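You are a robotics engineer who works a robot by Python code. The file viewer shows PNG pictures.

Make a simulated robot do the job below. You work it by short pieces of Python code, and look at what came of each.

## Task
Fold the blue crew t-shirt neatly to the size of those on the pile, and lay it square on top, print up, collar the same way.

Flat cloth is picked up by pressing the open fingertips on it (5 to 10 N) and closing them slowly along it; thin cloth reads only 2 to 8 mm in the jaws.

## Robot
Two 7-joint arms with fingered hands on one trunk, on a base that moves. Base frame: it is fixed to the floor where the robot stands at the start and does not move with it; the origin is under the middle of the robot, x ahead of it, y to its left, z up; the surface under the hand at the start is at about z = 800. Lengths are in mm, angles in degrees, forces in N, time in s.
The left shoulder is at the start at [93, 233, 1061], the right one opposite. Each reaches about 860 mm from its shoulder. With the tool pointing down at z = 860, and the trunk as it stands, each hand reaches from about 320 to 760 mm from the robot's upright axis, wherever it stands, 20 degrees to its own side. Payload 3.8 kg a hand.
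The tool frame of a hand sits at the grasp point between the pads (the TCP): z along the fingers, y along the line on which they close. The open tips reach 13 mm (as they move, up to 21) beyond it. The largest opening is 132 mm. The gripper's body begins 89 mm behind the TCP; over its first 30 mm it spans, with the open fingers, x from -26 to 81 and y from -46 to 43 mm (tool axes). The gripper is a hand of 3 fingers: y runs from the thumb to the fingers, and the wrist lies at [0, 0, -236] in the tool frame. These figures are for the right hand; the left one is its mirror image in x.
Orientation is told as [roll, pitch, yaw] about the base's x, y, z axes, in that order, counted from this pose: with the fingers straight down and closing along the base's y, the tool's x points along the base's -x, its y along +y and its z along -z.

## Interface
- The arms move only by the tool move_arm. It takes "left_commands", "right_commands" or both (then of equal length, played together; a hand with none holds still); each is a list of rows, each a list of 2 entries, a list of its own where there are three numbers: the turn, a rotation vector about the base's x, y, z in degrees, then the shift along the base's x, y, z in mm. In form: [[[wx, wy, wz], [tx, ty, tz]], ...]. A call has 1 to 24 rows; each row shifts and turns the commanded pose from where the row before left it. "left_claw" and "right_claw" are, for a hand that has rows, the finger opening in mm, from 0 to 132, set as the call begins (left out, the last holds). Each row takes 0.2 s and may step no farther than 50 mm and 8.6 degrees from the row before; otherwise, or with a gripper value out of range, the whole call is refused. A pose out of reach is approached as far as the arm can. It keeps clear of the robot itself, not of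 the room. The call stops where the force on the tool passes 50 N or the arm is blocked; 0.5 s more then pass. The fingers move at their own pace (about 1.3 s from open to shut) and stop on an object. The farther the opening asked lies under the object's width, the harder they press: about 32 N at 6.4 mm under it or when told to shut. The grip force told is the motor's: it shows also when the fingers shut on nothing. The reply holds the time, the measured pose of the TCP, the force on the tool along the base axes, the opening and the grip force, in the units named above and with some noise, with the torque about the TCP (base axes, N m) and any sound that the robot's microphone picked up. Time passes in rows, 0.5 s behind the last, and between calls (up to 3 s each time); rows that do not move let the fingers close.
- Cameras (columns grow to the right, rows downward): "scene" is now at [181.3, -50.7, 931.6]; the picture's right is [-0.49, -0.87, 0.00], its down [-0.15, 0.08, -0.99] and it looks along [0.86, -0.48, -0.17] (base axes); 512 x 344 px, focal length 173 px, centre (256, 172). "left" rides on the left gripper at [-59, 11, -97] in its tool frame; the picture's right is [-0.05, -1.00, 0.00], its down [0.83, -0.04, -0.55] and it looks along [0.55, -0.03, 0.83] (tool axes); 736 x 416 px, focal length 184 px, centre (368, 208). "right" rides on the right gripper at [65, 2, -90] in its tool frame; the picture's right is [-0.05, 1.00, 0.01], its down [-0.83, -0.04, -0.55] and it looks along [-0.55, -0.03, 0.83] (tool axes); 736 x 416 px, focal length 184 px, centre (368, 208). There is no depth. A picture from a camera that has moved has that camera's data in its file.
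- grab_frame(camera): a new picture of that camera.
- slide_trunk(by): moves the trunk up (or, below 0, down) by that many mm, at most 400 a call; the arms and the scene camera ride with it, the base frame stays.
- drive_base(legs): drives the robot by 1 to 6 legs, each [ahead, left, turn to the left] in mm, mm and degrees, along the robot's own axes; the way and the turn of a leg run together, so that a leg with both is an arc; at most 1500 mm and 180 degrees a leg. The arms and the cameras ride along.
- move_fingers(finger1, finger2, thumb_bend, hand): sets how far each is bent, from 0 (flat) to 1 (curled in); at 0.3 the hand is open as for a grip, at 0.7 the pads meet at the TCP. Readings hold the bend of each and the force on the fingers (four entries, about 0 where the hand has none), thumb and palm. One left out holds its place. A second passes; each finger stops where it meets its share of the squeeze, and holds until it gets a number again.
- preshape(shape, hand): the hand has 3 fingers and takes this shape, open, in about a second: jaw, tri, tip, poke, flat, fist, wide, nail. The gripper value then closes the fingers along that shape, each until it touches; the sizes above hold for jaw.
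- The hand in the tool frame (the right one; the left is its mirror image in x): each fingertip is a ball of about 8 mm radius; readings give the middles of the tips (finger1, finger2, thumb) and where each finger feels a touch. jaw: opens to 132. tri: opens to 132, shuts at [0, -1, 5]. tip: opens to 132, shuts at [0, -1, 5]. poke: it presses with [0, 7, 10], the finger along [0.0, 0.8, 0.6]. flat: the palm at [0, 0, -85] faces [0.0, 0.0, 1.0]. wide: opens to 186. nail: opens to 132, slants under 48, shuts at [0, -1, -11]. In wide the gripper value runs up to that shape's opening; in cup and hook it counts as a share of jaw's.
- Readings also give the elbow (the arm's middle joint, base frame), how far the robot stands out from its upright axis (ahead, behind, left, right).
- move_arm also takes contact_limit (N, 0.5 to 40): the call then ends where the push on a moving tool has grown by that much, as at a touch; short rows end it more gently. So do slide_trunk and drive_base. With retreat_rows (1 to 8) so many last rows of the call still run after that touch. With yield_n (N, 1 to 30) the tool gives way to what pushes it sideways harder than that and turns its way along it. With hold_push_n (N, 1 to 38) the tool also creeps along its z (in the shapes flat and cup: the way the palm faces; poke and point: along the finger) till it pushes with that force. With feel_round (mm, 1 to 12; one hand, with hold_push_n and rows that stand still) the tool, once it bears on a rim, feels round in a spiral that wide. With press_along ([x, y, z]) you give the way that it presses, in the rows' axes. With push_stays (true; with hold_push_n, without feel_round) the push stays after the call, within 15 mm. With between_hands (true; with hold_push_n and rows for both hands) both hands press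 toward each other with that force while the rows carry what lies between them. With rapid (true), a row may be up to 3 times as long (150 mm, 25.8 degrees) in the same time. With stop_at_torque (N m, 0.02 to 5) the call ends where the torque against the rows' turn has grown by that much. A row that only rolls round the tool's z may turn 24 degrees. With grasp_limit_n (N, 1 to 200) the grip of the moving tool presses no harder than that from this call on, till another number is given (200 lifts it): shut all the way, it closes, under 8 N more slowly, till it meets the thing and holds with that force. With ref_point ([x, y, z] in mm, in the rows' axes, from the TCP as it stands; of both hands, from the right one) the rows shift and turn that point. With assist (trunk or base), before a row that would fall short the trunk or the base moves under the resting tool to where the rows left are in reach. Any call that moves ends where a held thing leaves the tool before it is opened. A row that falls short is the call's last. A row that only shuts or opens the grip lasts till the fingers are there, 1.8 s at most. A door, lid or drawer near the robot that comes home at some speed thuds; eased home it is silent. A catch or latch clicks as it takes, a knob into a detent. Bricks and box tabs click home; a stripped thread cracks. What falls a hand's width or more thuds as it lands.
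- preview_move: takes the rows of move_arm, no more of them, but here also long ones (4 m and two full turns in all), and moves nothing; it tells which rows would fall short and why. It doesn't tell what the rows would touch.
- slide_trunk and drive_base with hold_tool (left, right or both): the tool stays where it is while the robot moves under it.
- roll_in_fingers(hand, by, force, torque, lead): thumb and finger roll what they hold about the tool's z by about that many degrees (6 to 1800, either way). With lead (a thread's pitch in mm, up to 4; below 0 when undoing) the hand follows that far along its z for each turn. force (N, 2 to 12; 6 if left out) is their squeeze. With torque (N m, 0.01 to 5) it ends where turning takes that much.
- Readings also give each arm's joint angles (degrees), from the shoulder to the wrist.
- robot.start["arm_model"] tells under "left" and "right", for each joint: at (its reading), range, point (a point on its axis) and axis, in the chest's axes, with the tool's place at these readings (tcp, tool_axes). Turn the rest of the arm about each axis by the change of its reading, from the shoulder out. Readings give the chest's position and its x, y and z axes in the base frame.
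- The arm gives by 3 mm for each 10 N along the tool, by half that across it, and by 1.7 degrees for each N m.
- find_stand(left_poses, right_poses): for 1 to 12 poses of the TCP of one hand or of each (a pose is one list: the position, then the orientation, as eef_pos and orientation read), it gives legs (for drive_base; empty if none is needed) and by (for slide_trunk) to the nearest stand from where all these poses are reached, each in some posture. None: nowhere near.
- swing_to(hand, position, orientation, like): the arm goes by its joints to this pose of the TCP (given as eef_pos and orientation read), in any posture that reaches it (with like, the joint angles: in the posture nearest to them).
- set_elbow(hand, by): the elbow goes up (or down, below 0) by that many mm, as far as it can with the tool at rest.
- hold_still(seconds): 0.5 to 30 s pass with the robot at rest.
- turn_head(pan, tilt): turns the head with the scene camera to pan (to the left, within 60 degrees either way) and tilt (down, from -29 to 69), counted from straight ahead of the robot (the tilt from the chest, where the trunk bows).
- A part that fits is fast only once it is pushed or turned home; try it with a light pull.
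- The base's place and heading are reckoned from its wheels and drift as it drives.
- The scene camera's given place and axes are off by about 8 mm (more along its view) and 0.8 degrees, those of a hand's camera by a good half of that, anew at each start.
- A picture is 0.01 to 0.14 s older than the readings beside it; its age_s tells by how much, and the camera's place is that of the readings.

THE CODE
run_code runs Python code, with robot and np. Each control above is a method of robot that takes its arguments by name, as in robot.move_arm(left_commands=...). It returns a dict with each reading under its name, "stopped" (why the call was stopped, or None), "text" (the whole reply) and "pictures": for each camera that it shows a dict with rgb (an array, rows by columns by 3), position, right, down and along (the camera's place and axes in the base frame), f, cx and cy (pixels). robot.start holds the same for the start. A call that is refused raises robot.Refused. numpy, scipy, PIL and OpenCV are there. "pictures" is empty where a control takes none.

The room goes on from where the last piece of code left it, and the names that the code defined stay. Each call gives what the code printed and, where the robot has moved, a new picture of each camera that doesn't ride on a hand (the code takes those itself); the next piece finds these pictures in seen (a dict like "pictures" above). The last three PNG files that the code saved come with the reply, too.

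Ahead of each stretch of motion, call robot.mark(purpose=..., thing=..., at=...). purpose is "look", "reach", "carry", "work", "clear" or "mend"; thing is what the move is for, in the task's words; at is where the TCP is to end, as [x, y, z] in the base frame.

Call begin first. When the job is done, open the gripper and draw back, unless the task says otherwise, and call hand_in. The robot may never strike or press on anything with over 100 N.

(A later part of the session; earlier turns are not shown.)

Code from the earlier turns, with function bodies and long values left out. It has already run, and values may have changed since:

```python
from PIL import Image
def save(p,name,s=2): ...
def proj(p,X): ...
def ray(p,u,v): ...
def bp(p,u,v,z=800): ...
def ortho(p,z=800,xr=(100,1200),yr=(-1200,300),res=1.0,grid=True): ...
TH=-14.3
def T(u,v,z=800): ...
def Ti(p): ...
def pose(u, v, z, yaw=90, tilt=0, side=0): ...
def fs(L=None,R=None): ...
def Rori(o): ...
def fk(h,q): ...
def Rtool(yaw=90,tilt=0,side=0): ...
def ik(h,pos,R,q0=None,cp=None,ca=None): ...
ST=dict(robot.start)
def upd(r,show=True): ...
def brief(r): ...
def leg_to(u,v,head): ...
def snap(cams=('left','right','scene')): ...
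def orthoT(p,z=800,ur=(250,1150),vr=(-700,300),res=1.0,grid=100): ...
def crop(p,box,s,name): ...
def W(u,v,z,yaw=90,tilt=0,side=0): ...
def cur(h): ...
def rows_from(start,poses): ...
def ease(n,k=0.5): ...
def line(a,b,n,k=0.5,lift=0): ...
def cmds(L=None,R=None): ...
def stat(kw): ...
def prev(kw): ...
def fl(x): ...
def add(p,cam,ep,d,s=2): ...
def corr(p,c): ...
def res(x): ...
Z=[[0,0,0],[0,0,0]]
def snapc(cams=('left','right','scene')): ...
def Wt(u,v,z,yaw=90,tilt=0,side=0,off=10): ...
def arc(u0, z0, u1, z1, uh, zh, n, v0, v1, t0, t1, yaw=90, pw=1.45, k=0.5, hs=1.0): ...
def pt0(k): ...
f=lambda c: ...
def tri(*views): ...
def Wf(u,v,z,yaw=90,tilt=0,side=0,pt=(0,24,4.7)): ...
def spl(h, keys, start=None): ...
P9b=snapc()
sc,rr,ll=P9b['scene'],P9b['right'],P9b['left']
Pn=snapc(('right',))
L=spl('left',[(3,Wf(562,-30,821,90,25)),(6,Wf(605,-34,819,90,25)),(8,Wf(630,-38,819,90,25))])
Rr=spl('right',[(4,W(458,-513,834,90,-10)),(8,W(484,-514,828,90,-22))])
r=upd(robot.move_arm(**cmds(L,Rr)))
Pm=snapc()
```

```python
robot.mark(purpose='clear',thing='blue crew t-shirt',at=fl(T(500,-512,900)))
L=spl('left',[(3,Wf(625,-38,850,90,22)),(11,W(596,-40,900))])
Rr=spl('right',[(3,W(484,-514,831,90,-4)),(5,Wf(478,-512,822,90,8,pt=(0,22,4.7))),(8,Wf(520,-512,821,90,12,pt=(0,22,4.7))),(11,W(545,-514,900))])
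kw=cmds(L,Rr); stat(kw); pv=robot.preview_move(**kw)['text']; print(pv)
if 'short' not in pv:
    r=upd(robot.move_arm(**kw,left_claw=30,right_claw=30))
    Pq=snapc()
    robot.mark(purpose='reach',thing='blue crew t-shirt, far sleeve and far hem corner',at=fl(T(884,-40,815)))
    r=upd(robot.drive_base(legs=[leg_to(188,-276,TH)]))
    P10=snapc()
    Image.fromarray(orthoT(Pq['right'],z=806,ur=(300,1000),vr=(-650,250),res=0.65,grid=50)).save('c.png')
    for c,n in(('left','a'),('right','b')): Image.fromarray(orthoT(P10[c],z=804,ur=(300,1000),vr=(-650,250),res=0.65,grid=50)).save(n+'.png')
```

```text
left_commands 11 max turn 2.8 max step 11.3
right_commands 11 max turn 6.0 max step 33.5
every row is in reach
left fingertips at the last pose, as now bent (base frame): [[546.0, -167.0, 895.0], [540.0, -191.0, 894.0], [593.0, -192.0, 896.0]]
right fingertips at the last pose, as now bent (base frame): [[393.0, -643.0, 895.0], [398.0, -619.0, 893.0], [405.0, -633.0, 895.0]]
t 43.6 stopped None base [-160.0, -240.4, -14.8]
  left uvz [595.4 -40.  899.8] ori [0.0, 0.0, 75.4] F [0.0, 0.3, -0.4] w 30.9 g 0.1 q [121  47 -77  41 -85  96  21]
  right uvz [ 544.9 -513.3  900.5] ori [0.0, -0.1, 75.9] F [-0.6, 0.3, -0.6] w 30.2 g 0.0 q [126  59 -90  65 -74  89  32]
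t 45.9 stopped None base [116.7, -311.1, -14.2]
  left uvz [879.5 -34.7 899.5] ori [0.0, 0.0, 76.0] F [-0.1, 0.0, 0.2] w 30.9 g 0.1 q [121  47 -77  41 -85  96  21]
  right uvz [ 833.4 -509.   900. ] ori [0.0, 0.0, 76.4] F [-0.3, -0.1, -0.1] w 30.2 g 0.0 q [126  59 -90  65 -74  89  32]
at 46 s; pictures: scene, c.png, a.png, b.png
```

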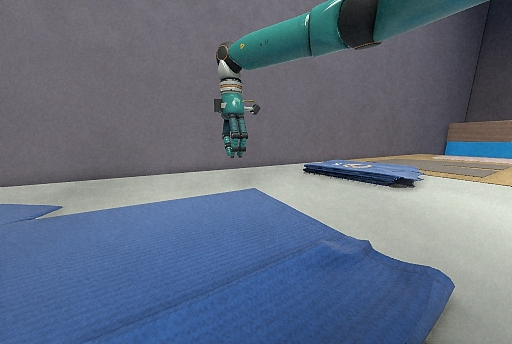

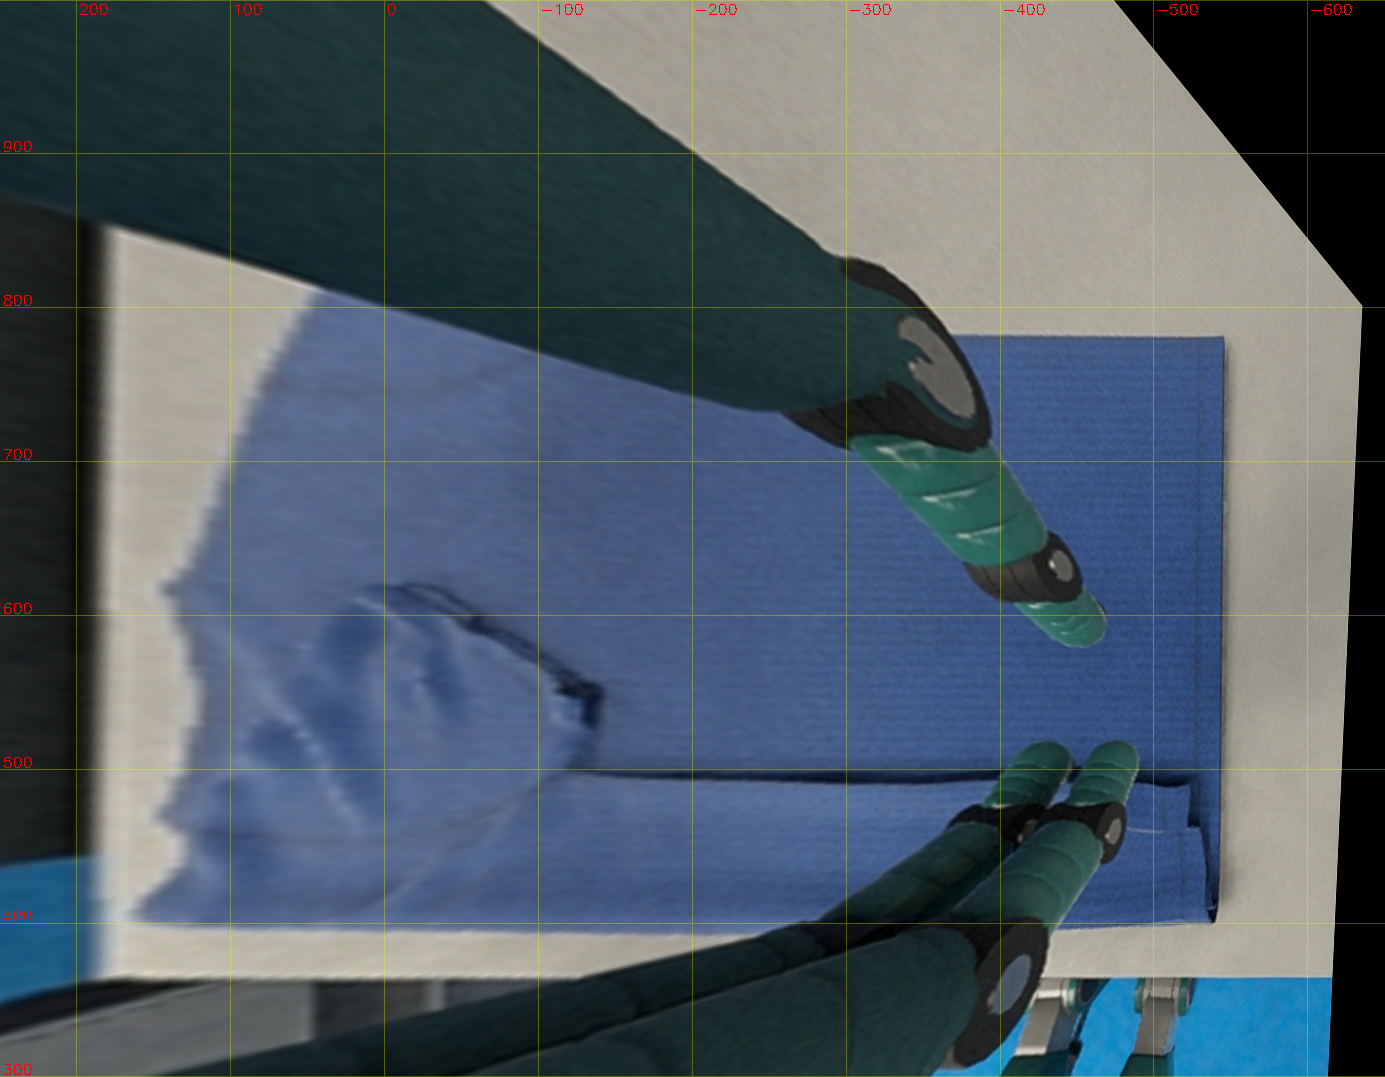

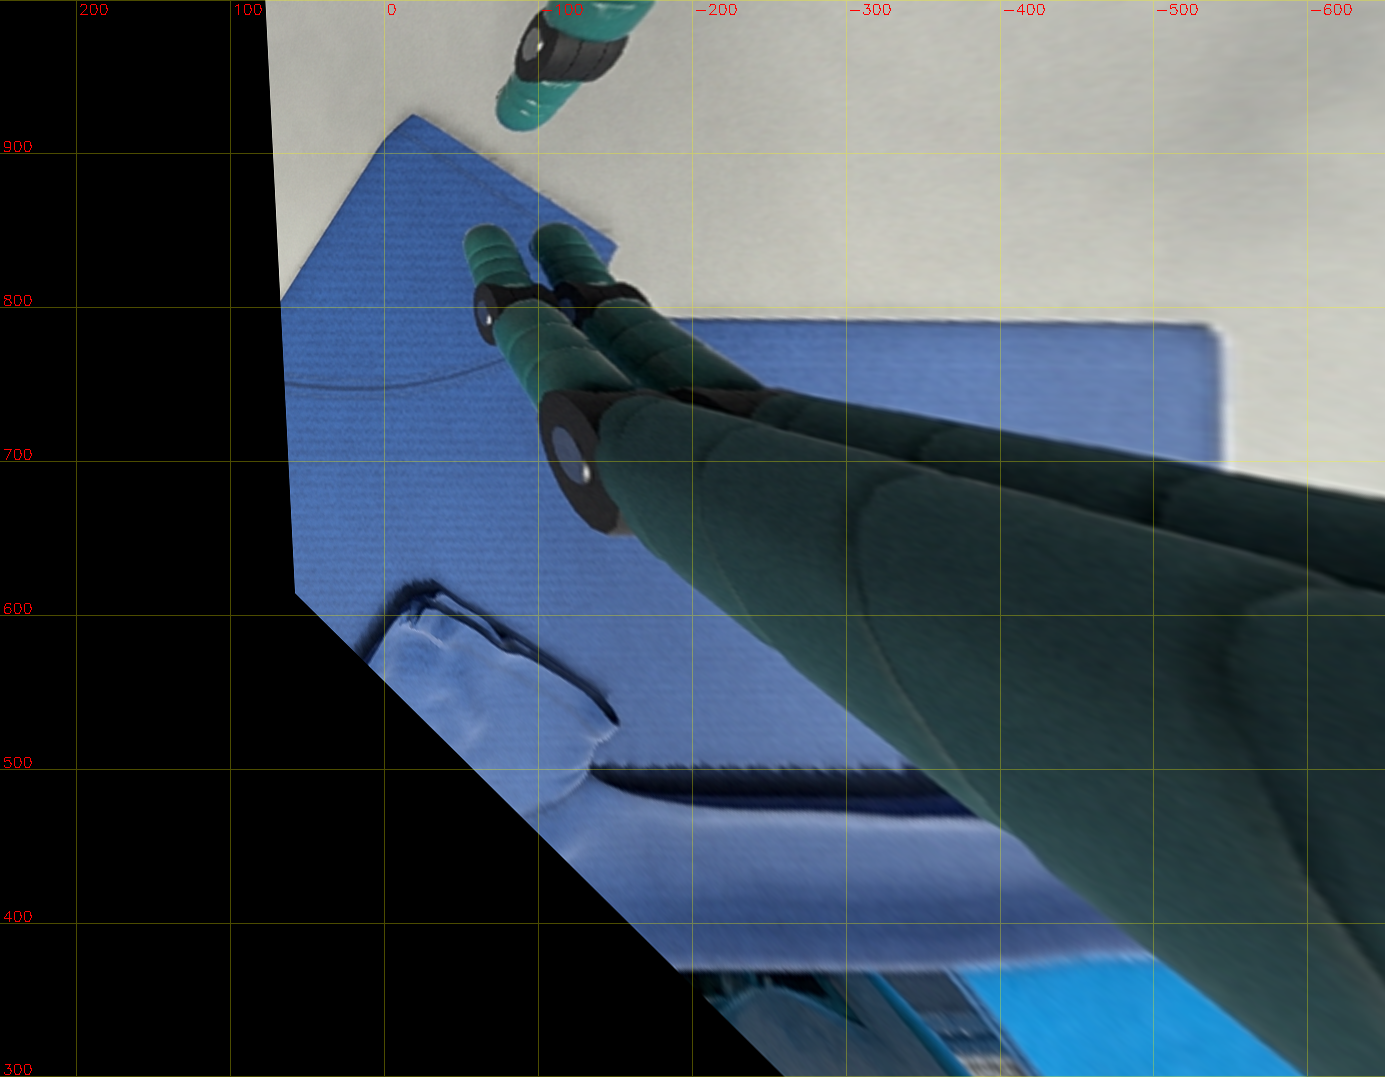

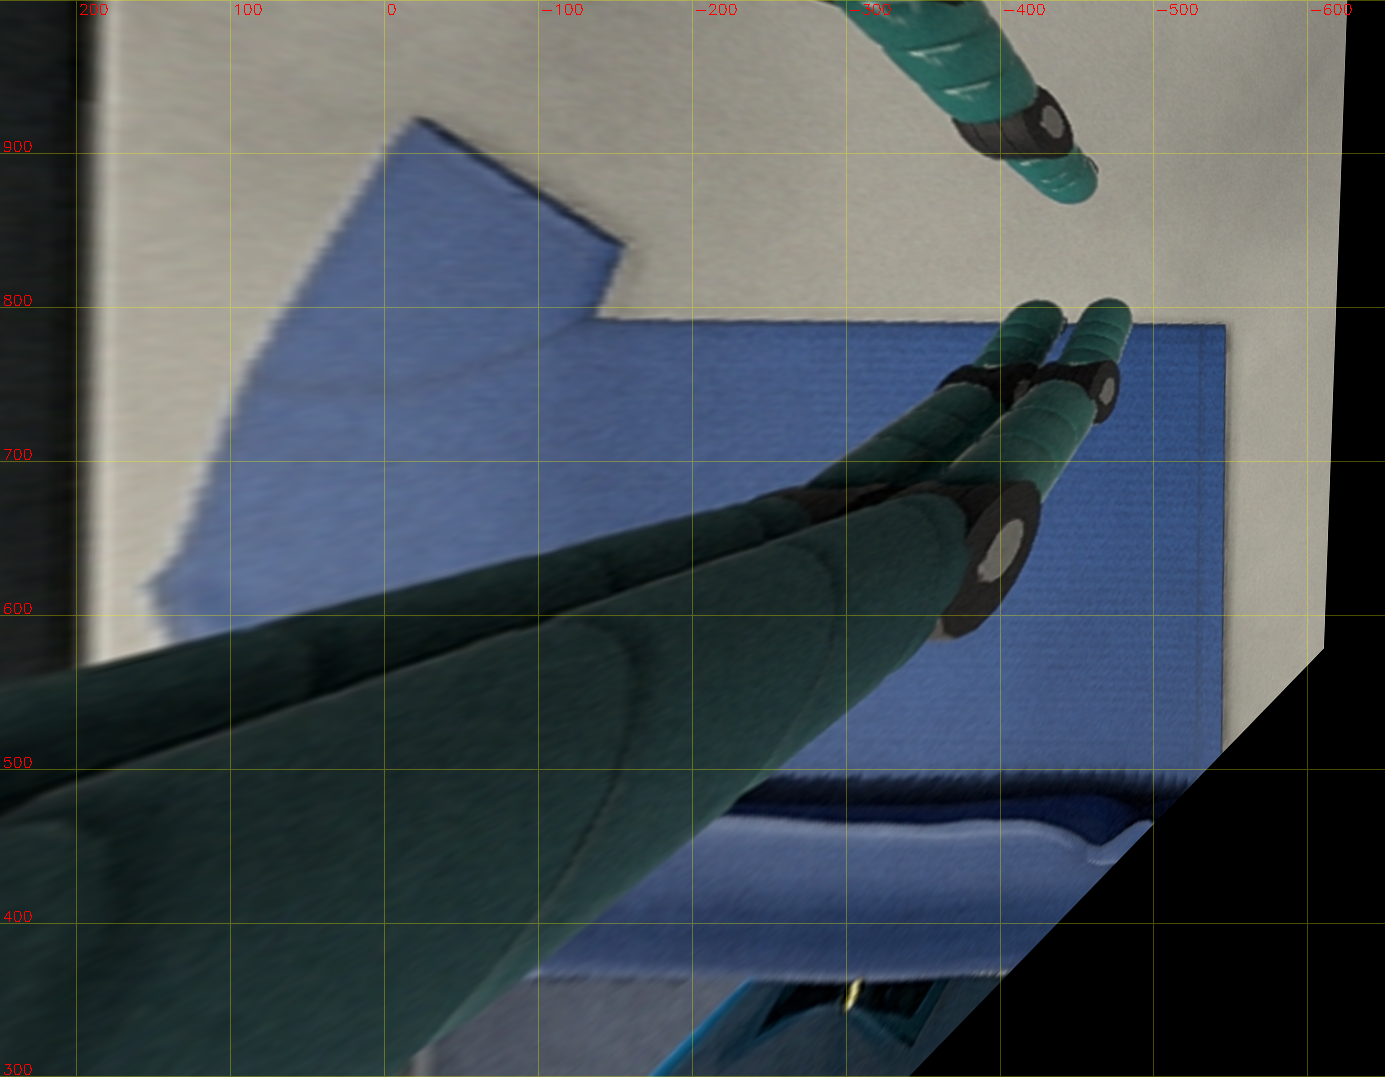

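```python
L=spl('left',[(5,W(883,-40,838)),(7,W(883,-40,819))])
Rr=spl('right',[(5,W(762,-519,840)),(7,W(760,-520,819))])
kw=cmds(L,Rr); stat(kw); pv=robot.preview_move(**kw)['text']; print(pv)
if 'short' not in pv:
    r=upd(robot.move_arm(**kw))
    r=upd(robot.move_arm(left_commands=[Z]*4,right_commands=[Z]*4,hold_push_n=7))
    Pa=snapc(('left','right'))
    crop(Pa['left'],(230,80,500,300),5,'a.png'); crop(Pa['right'],(240,100,490,300),5,'b.png')
```

```text
left_commands 7 max turn 0.1 max step 14.0
right_commands 7 max turn 0.1 max step 25.9
every row is in reach
left fingertips at the last pose, as now bent (base frame): [[826.0, -240.0, 814.0], [820.0, -263.0, 814.0], [869.0, -263.0, 815.0]]
right fingertips at the last pose, as now bent (base frame): [[582.0, -698.0, 814.0], [588.0, -674.0, 814.0], [632.0, -698.0, 815.0]]
t 47.8 stopped None base [117.1, -311.2, -14.2]
  left uvz [883.  -40.6 818.9] ori [-0.1, 0.0, 75.9] F [0.1, 0.5, 0.0] w 30.9 g 0.0 q [114  45 -78  42 -86  88  22]
  right uvz [ 760.2 -519.9  819.1] ori [-0.1, 0.1, 75.8] F [-0.3, 0.1, 0.2] w 30.2 g 0.0 q [119  71 -92  92 -79  78  45]
t 49.1 stopped None base [117.1, -311.2, -14.2]
  left uvz [882.5 -40.6 814.2] ori [-0.3, 0.1, 75.9] F [-0.3, -0.3, 8.3] w 29.1 g 0.1 q [113  45 -78  42 -86  88  22]
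  right uvz [ 759.1 -520.2  813.6] ori [-0.1, 0.0, 75.8] F [-0.9, 0.0, 6.6] w 30.7 g 0.1 q [118  70 -92  91 -79  77  45]
at 49 s; pictures: scene, a.png, b.png
```

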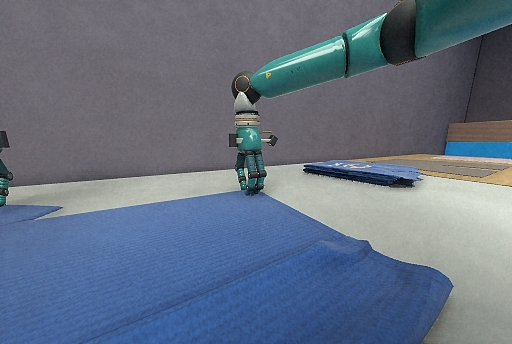

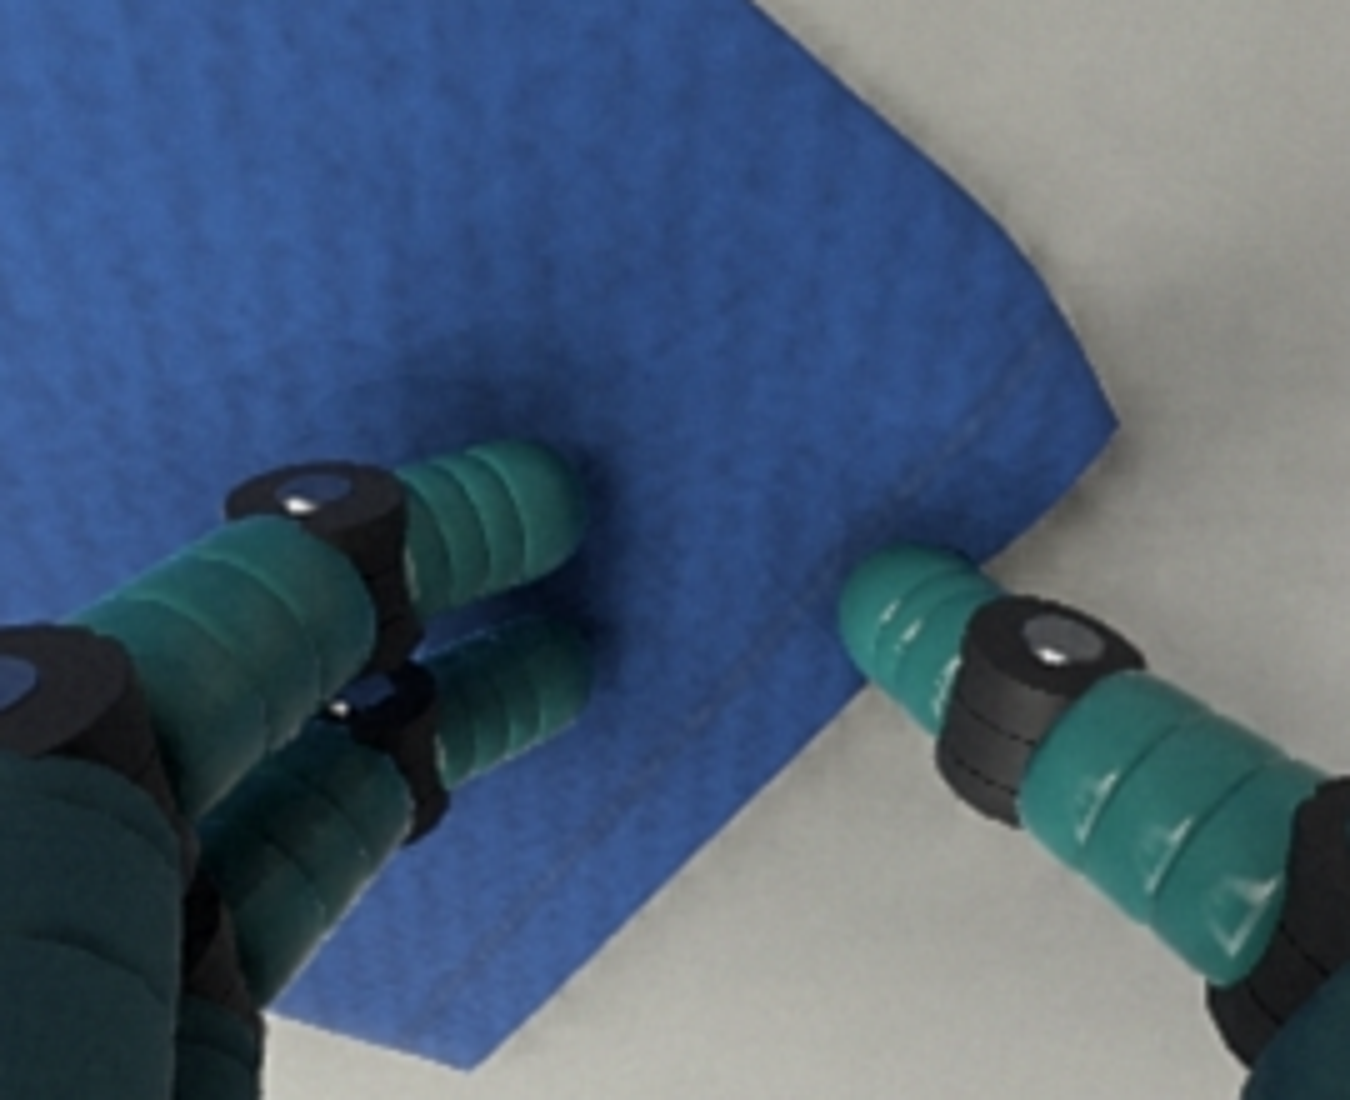

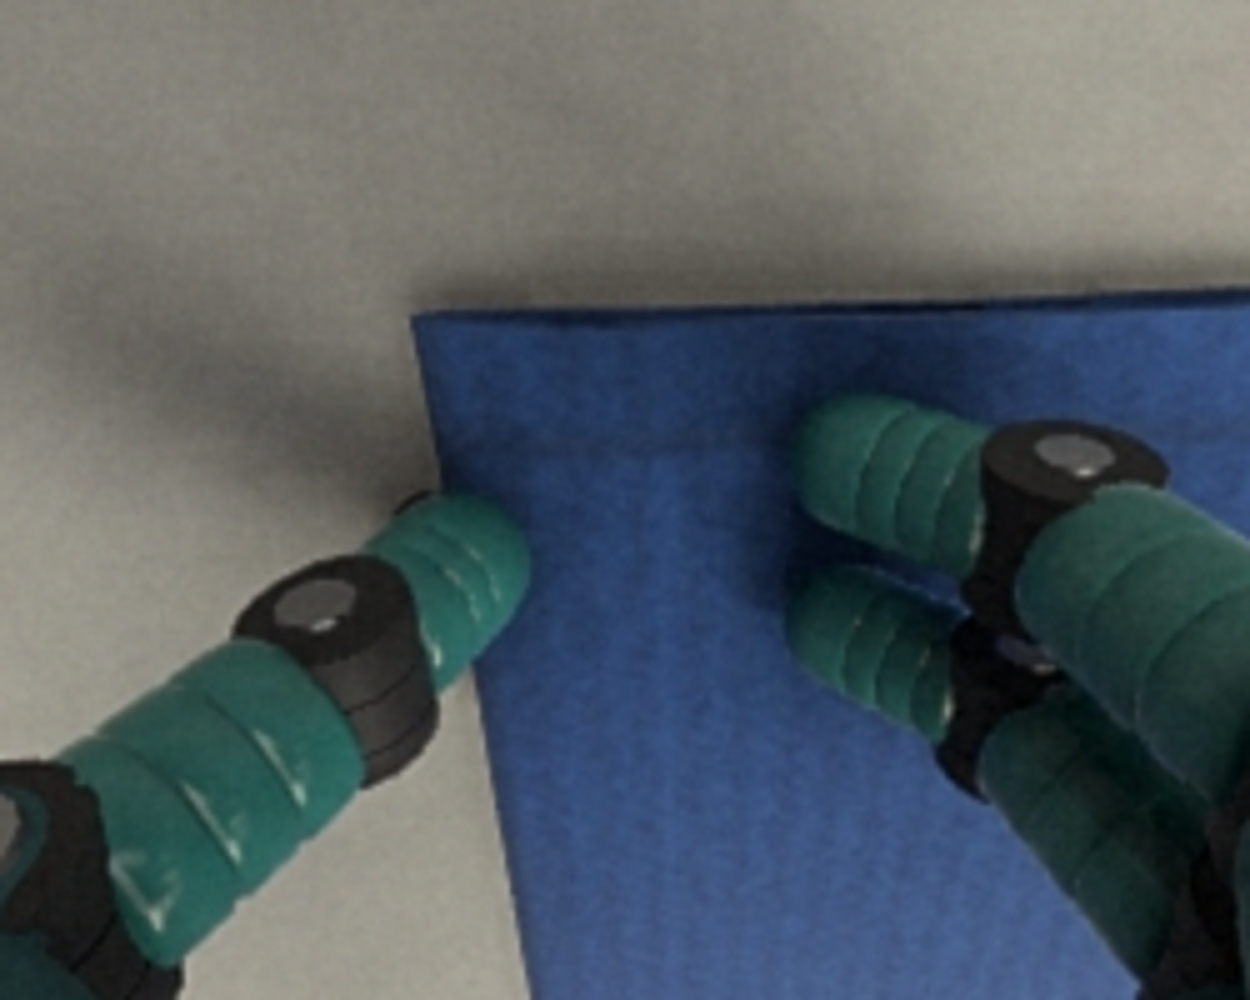

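```python
robot.mark(purpose='work',thing='blue crew t-shirt: pinch far sleeve and hem corner',at=fl(T(742,-520,814)))
def sh(du,dv=0,dz=0): return [[0,0,0],fl(T(du,dv,dz))]
rows=[sh(-3.5)]*5+[Z]*3
r=upd(robot.move_arm(left_commands=rows,right_commands=rows,hold_push_n=7,left_claw=0,right_claw=0,grasp_limit_n=7.5))
print(r['left_fingertips'],r['right_fingertips'])
Pa=snapc(('left','right'))
crop(Pa['left'],(230,80,500,300),5,'a.png'); crop(Pa['right'],(240,100,490,300),5,'b.png')
```

```text
t 51.2 stopped None base [117.2, -311.2, -14.2]
  left uvz [866.  -40.6 814.4] ori [-0.3, 0.0, 75.9] F [0.7, 0.3, 6.9] w 0.0 g 7.9 q [112  50 -77  52 -86  88  28]
  right uvz [ 743.  -519.2  814. ] ori [-0.3, -0.1, 75.9] F [-0.8, -0.3, 6.7] w 0.0 g 7.2 q [118  73 -92  96 -80  77  48]
[[-11.6, 6.0, 6.4], [11.8, 4.1, 5.9], [-0.6, -6.8, 4.4]] [[11.9, 4.0, 4.8], [-12.0, 4.1, 5.0], [-0.3, -8.4, 5.3]]
at 51 s; pictures: scene, a.png, b.png
```

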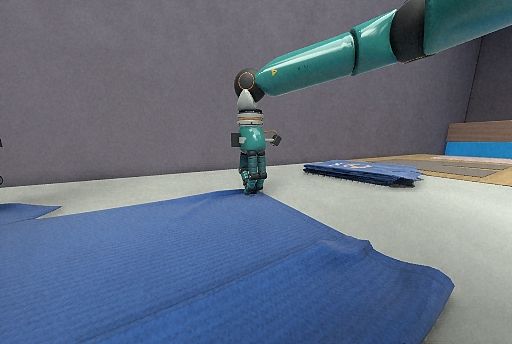

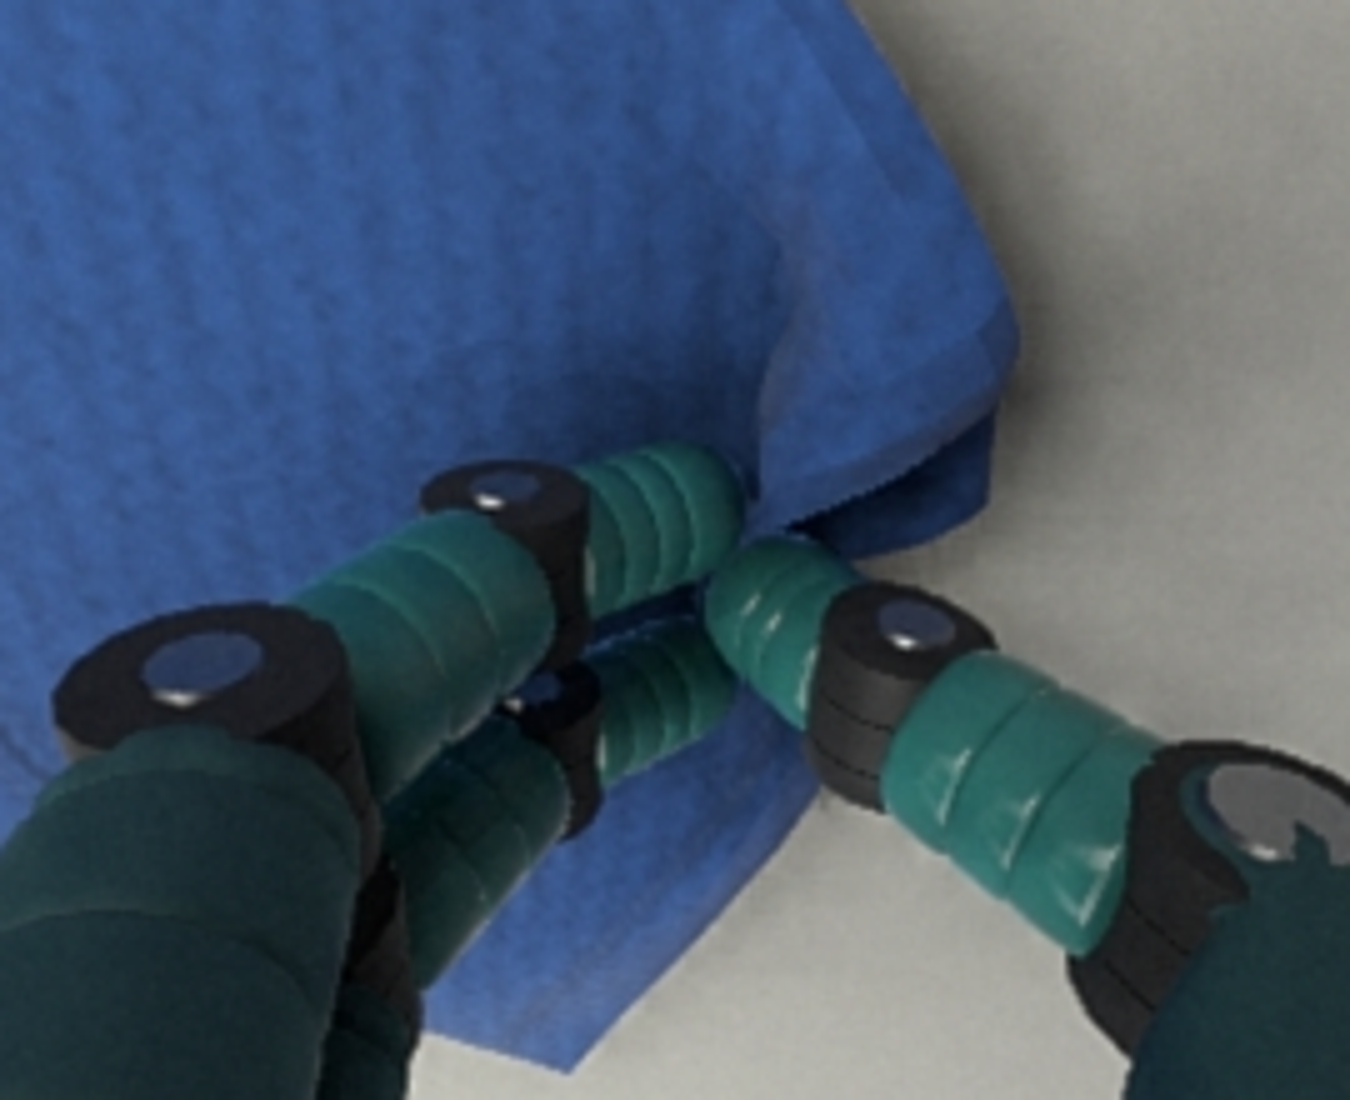

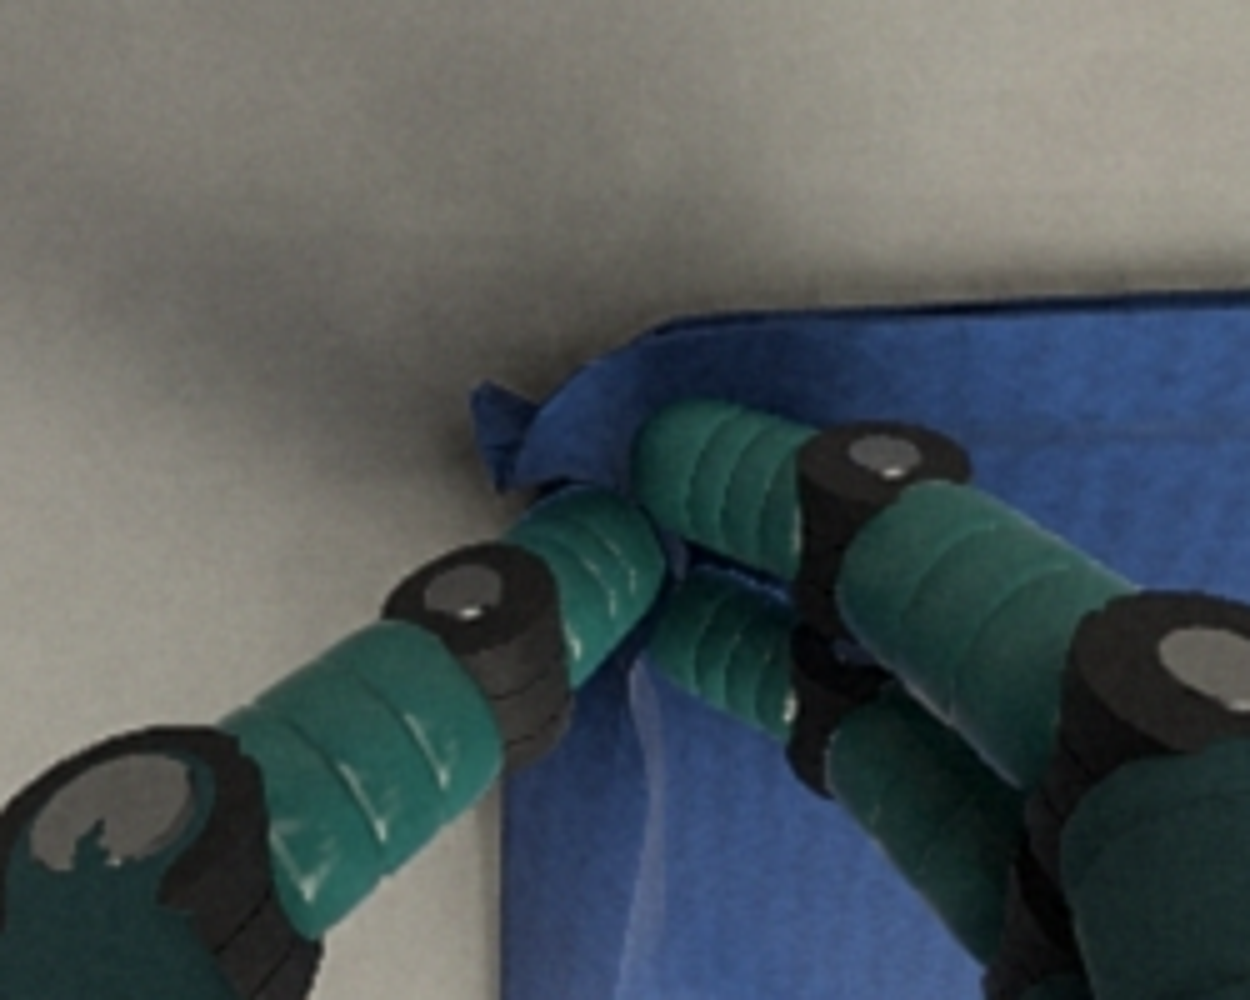

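```python
robot.mark(purpose='work',thing='blue crew t-shirt: fold the far side in',at=fl(T(620,-520,828)))
AL=arc(866,807,497,824,681,805,20,-40.6,-40,0,30,hs=0.98)
AR=arc(743,806,620,821,681,805,20,-519.3,-520,0,32,hs=0.98)
print(np.round([Ti(p[0]) for p in AL[:11]])); print(np.round([Ti(p[0]) for p in AR[:11]]))
kw=cmds(AL[:4],AR[:4]); stat(kw)
r=upd(robot.move_arm(**kw,left_claw=0,right_claw=0,grasp_limit_n=20))
Pa=snapc(('left','right'))
crop(Pa['left'],(180,40,540,340),4,'a.png'); crop(Pa['right'],(200,60,540,360),4,'b.png')
```

```text
[[862. -41. 832.]
 [854. -41. 850.]
 [843. -41. 869.]
 [830. -41. 889.]
 [814. -40. 909.]
 [795. -40. 928.]
 [773. -40. 947.]
 [749. -40. 966.]
 [720. -40. 983.]
 [687. -40. 997.]
 [652. -40. 991.]]
[[ 742. -519.  821.]
 [ 739. -519.  827.]
 [ 736. -519.  833.]
 [ 731. -519.  839.]
 [ 726. -519.  846.]
 [ 720. -519.  852.]
 [ 713. -520.  859.]
 [ 705. -520.  865.]
 [ 696. -520.  871.]
 [ 686. -520.  876.]
 [ 674. -520.  877.]]
left_commands 4 max turn 1.4 max step 23.9
right_commands 4 max turn 1.5 max step 7.7
t 52.6 stopped None base [117.1, -311.2, -14.2]
  left uvz [829.2 -40.  884.6] ori [-4.2, 0.0, 75.5] F [-0.2, 0.2, -0.4] w 0.0 g 20.2 q [116  61 -75  74 -86  90  38]
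  right uvz [ 731.2 -519.9  835.6] ori [-4.4, 0.2, 75.4] F [-0.2, 0.1, -0.2] w 0.0 g 20.5 q [120  77 -91 104 -83  76  53]
at 53 s; pictures: scene, a.png, b.png
```

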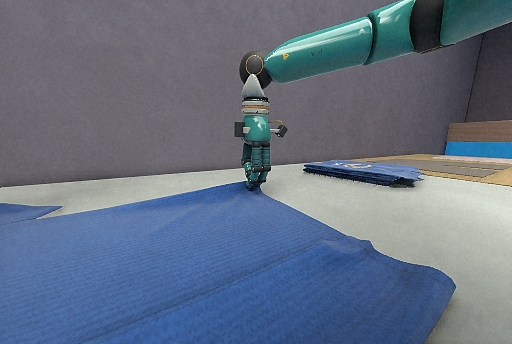

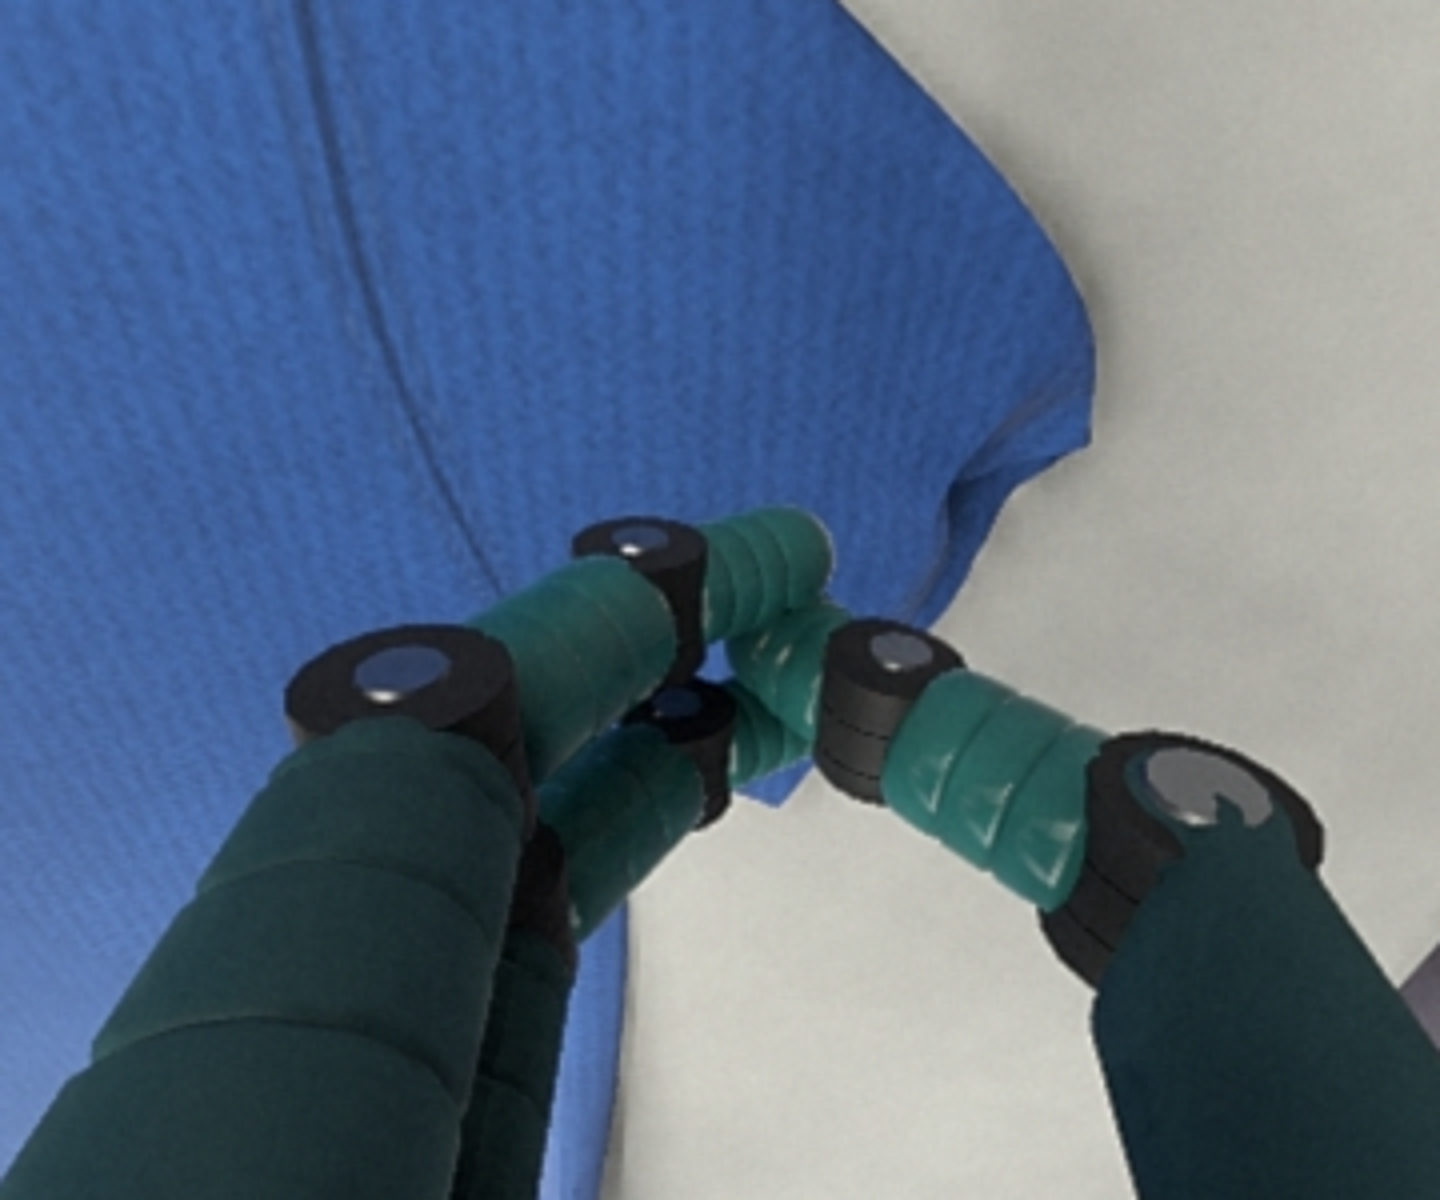

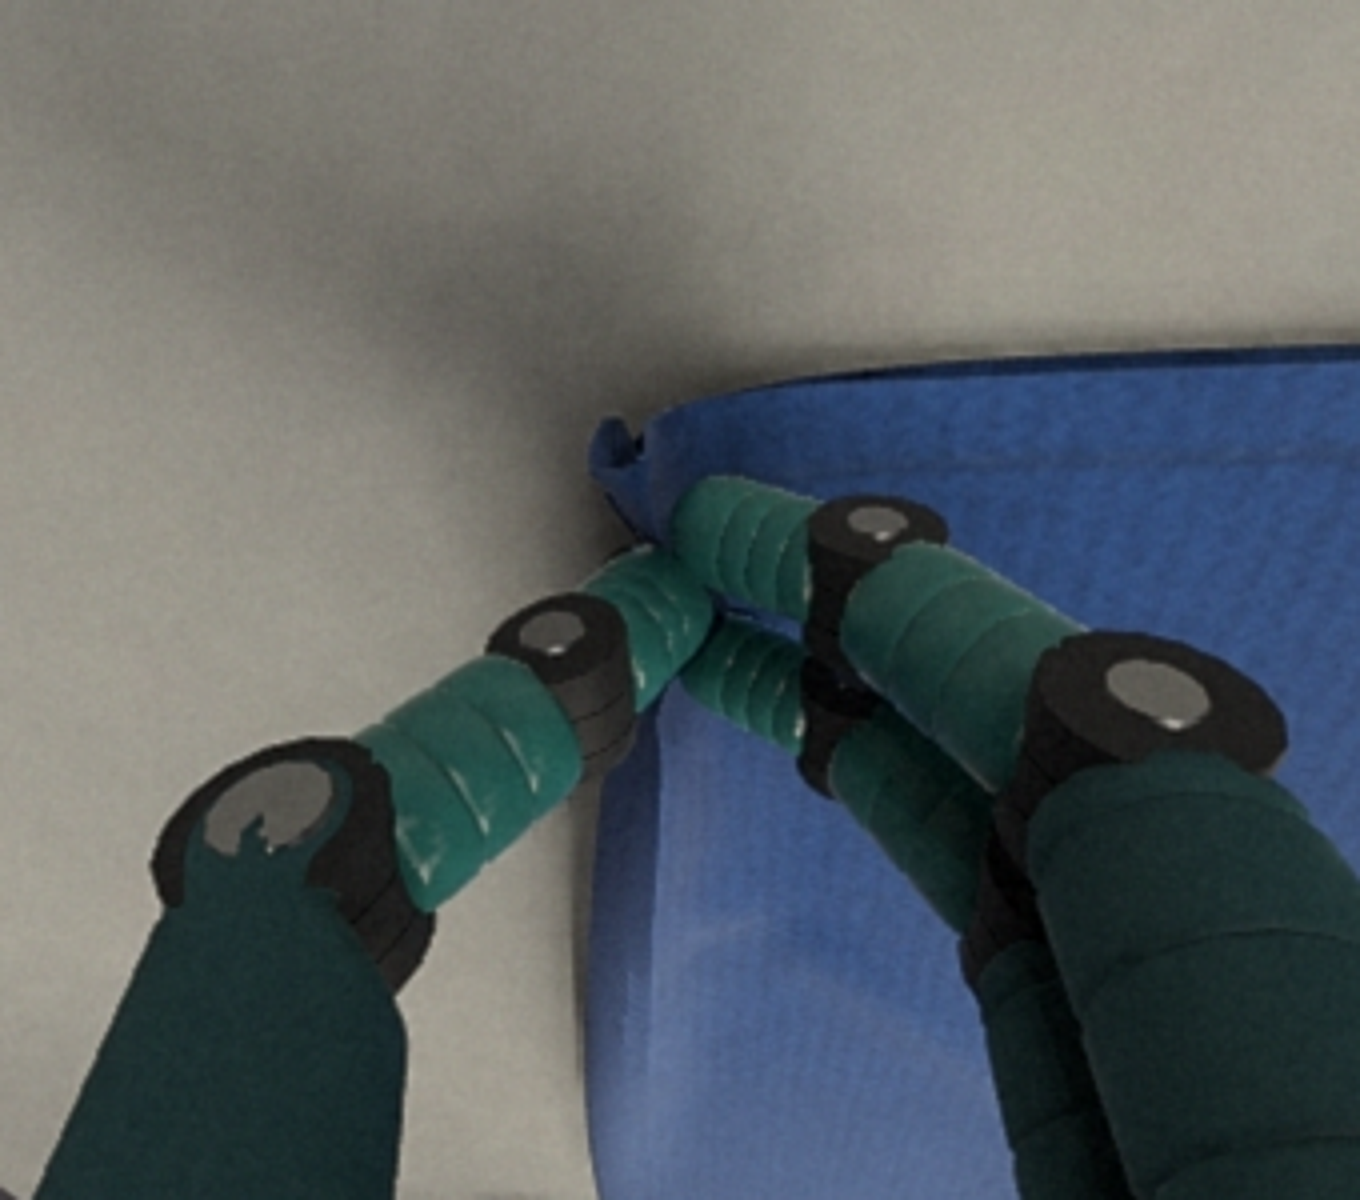

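```python
print(ST['left_fingertips'],ST['right_fingertips'])
Image.fromarray(orthoT(Pa['left'],z=804,ur=(680,980),vr=(-250,100),res=0.3,grid=50)).save('a.png')
save(Pa['right'],'b.png')
```

```text
[[-12.2, 2.3, 3.9], [12.1, -3.2, 1.8], [-0.7, -0.3, 1.4]] [[11.9, 4.0, 4.8], [-12.0, 4.1, 5.0], [0.3, -7.1, 4.3]]
at 53 s; pictures: a.png, b.png
```

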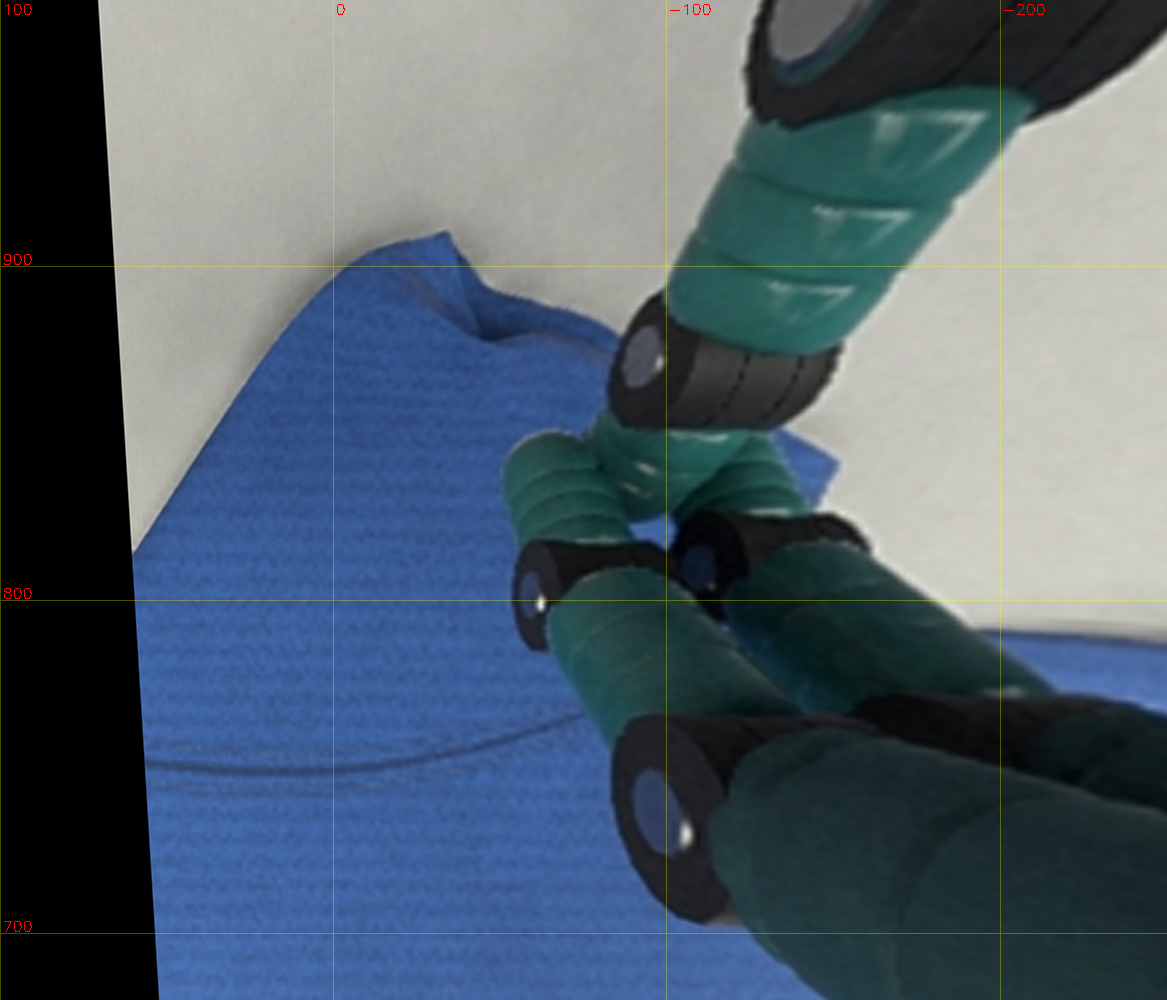

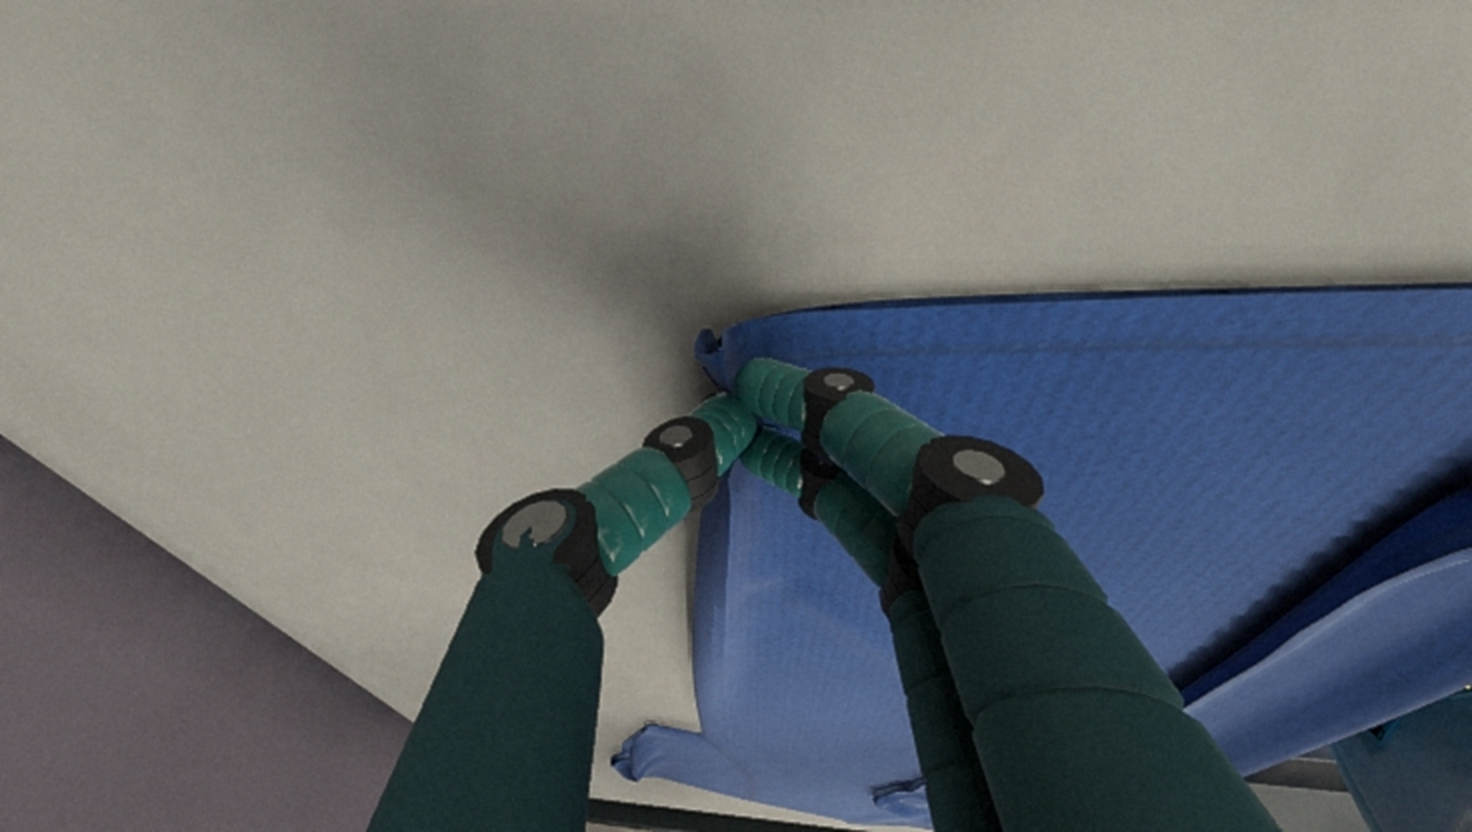

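```python
robot.mark(purpose='mend',thing='blue crew t-shirt: pinch the far sleeve again',at=fl(T(852,-34,814)))
L=spl('left',[(4,W(869,-34,848)),(6,W(869,-34,820))])
r=upd(robot.move_arm(**cmds(L),left_claw=39))
r=upd(robot.move_arm(left_commands=[Z]*4,hold_push_n=7))
Pa=snapc(('left',)); crop(Pa['left'],(230,80,500,300),5,'a.png')
rows=[Z]+[sh(-3.4)]*5+[Z]*3
r=upd(robot.move_arm(left_commands=rows,hold_push_n=7,left_claw=0,grasp_limit_n=7.5))
print(r['left_fingertips'],r['right_fingertips'])
Pb=snapc(('left','right')); crop(Pb['left'],(230,80,500,300),5,'b.png'); crop(Pb['right'],(240,100,490,416),4,'c.png')
```

```text
t 54.4 stopped None base [117.1, -311.2, -14.2]
  left uvz [869.2 -34.  819.7] ori [0.1, 0.0, 75.6] F [-0.1, 0.4, 0.3] w 39.0 g 0.1 q [113  49 -77  50 -87  89  26]
  right uvz [ 730.9 -519.7  835.5] ori [-4.3, 0.2, 75.5] F [-0.4, 0.1, 0.0] w 0.0 g 20.3 q [120  77 -91 104 -83  76  53]
t 55.4 stopped None base [117.1, -311.2, -14.2]
  left uvz [869.1 -34.1 813.6] ori [-0.1, 0.0, 75.6] F [0.0, 0.5, 5.9] w 39.6 g 0.0 q [112  49 -77  50 -87  88  26]
  right uvz [ 730.6 -520.   835.7] ori [-4.4, 0.2, 75.5] F [-0.3, -0.3, -0.2] w 0.0 g 19.7 q [120  77 -91 104 -83  76  53]
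t 57.7 stopped None base [117.1, -311.2, -14.2]
  left uvz [851.3 -34.9 814.2] ori [-0.1, 0.1, 75.5] F [-1.9, 0.8, 9.2] w 0.0 g 1.2 q [111  53 -76  59 -87  88  30]
  right uvz [ 730.3 -519.9  835.7] ori [-4.4, 0.2, 75.5] F [0.0, -0.2, -0.4] w 0.0 g 19.5 q [120  77 -91 104 -83  76  53]
[[-11.9, 5.8, 6.2], [11.5, 7.5, 6.2], [0.0, -8.7, 4.1]] [[11.9, 4.0, 4.8], [-12.0, 4.1, 5.0], [0.3, -7.1, 4.3]]
at 58 s; pictures: scene, a.png, b.png, c.png
```

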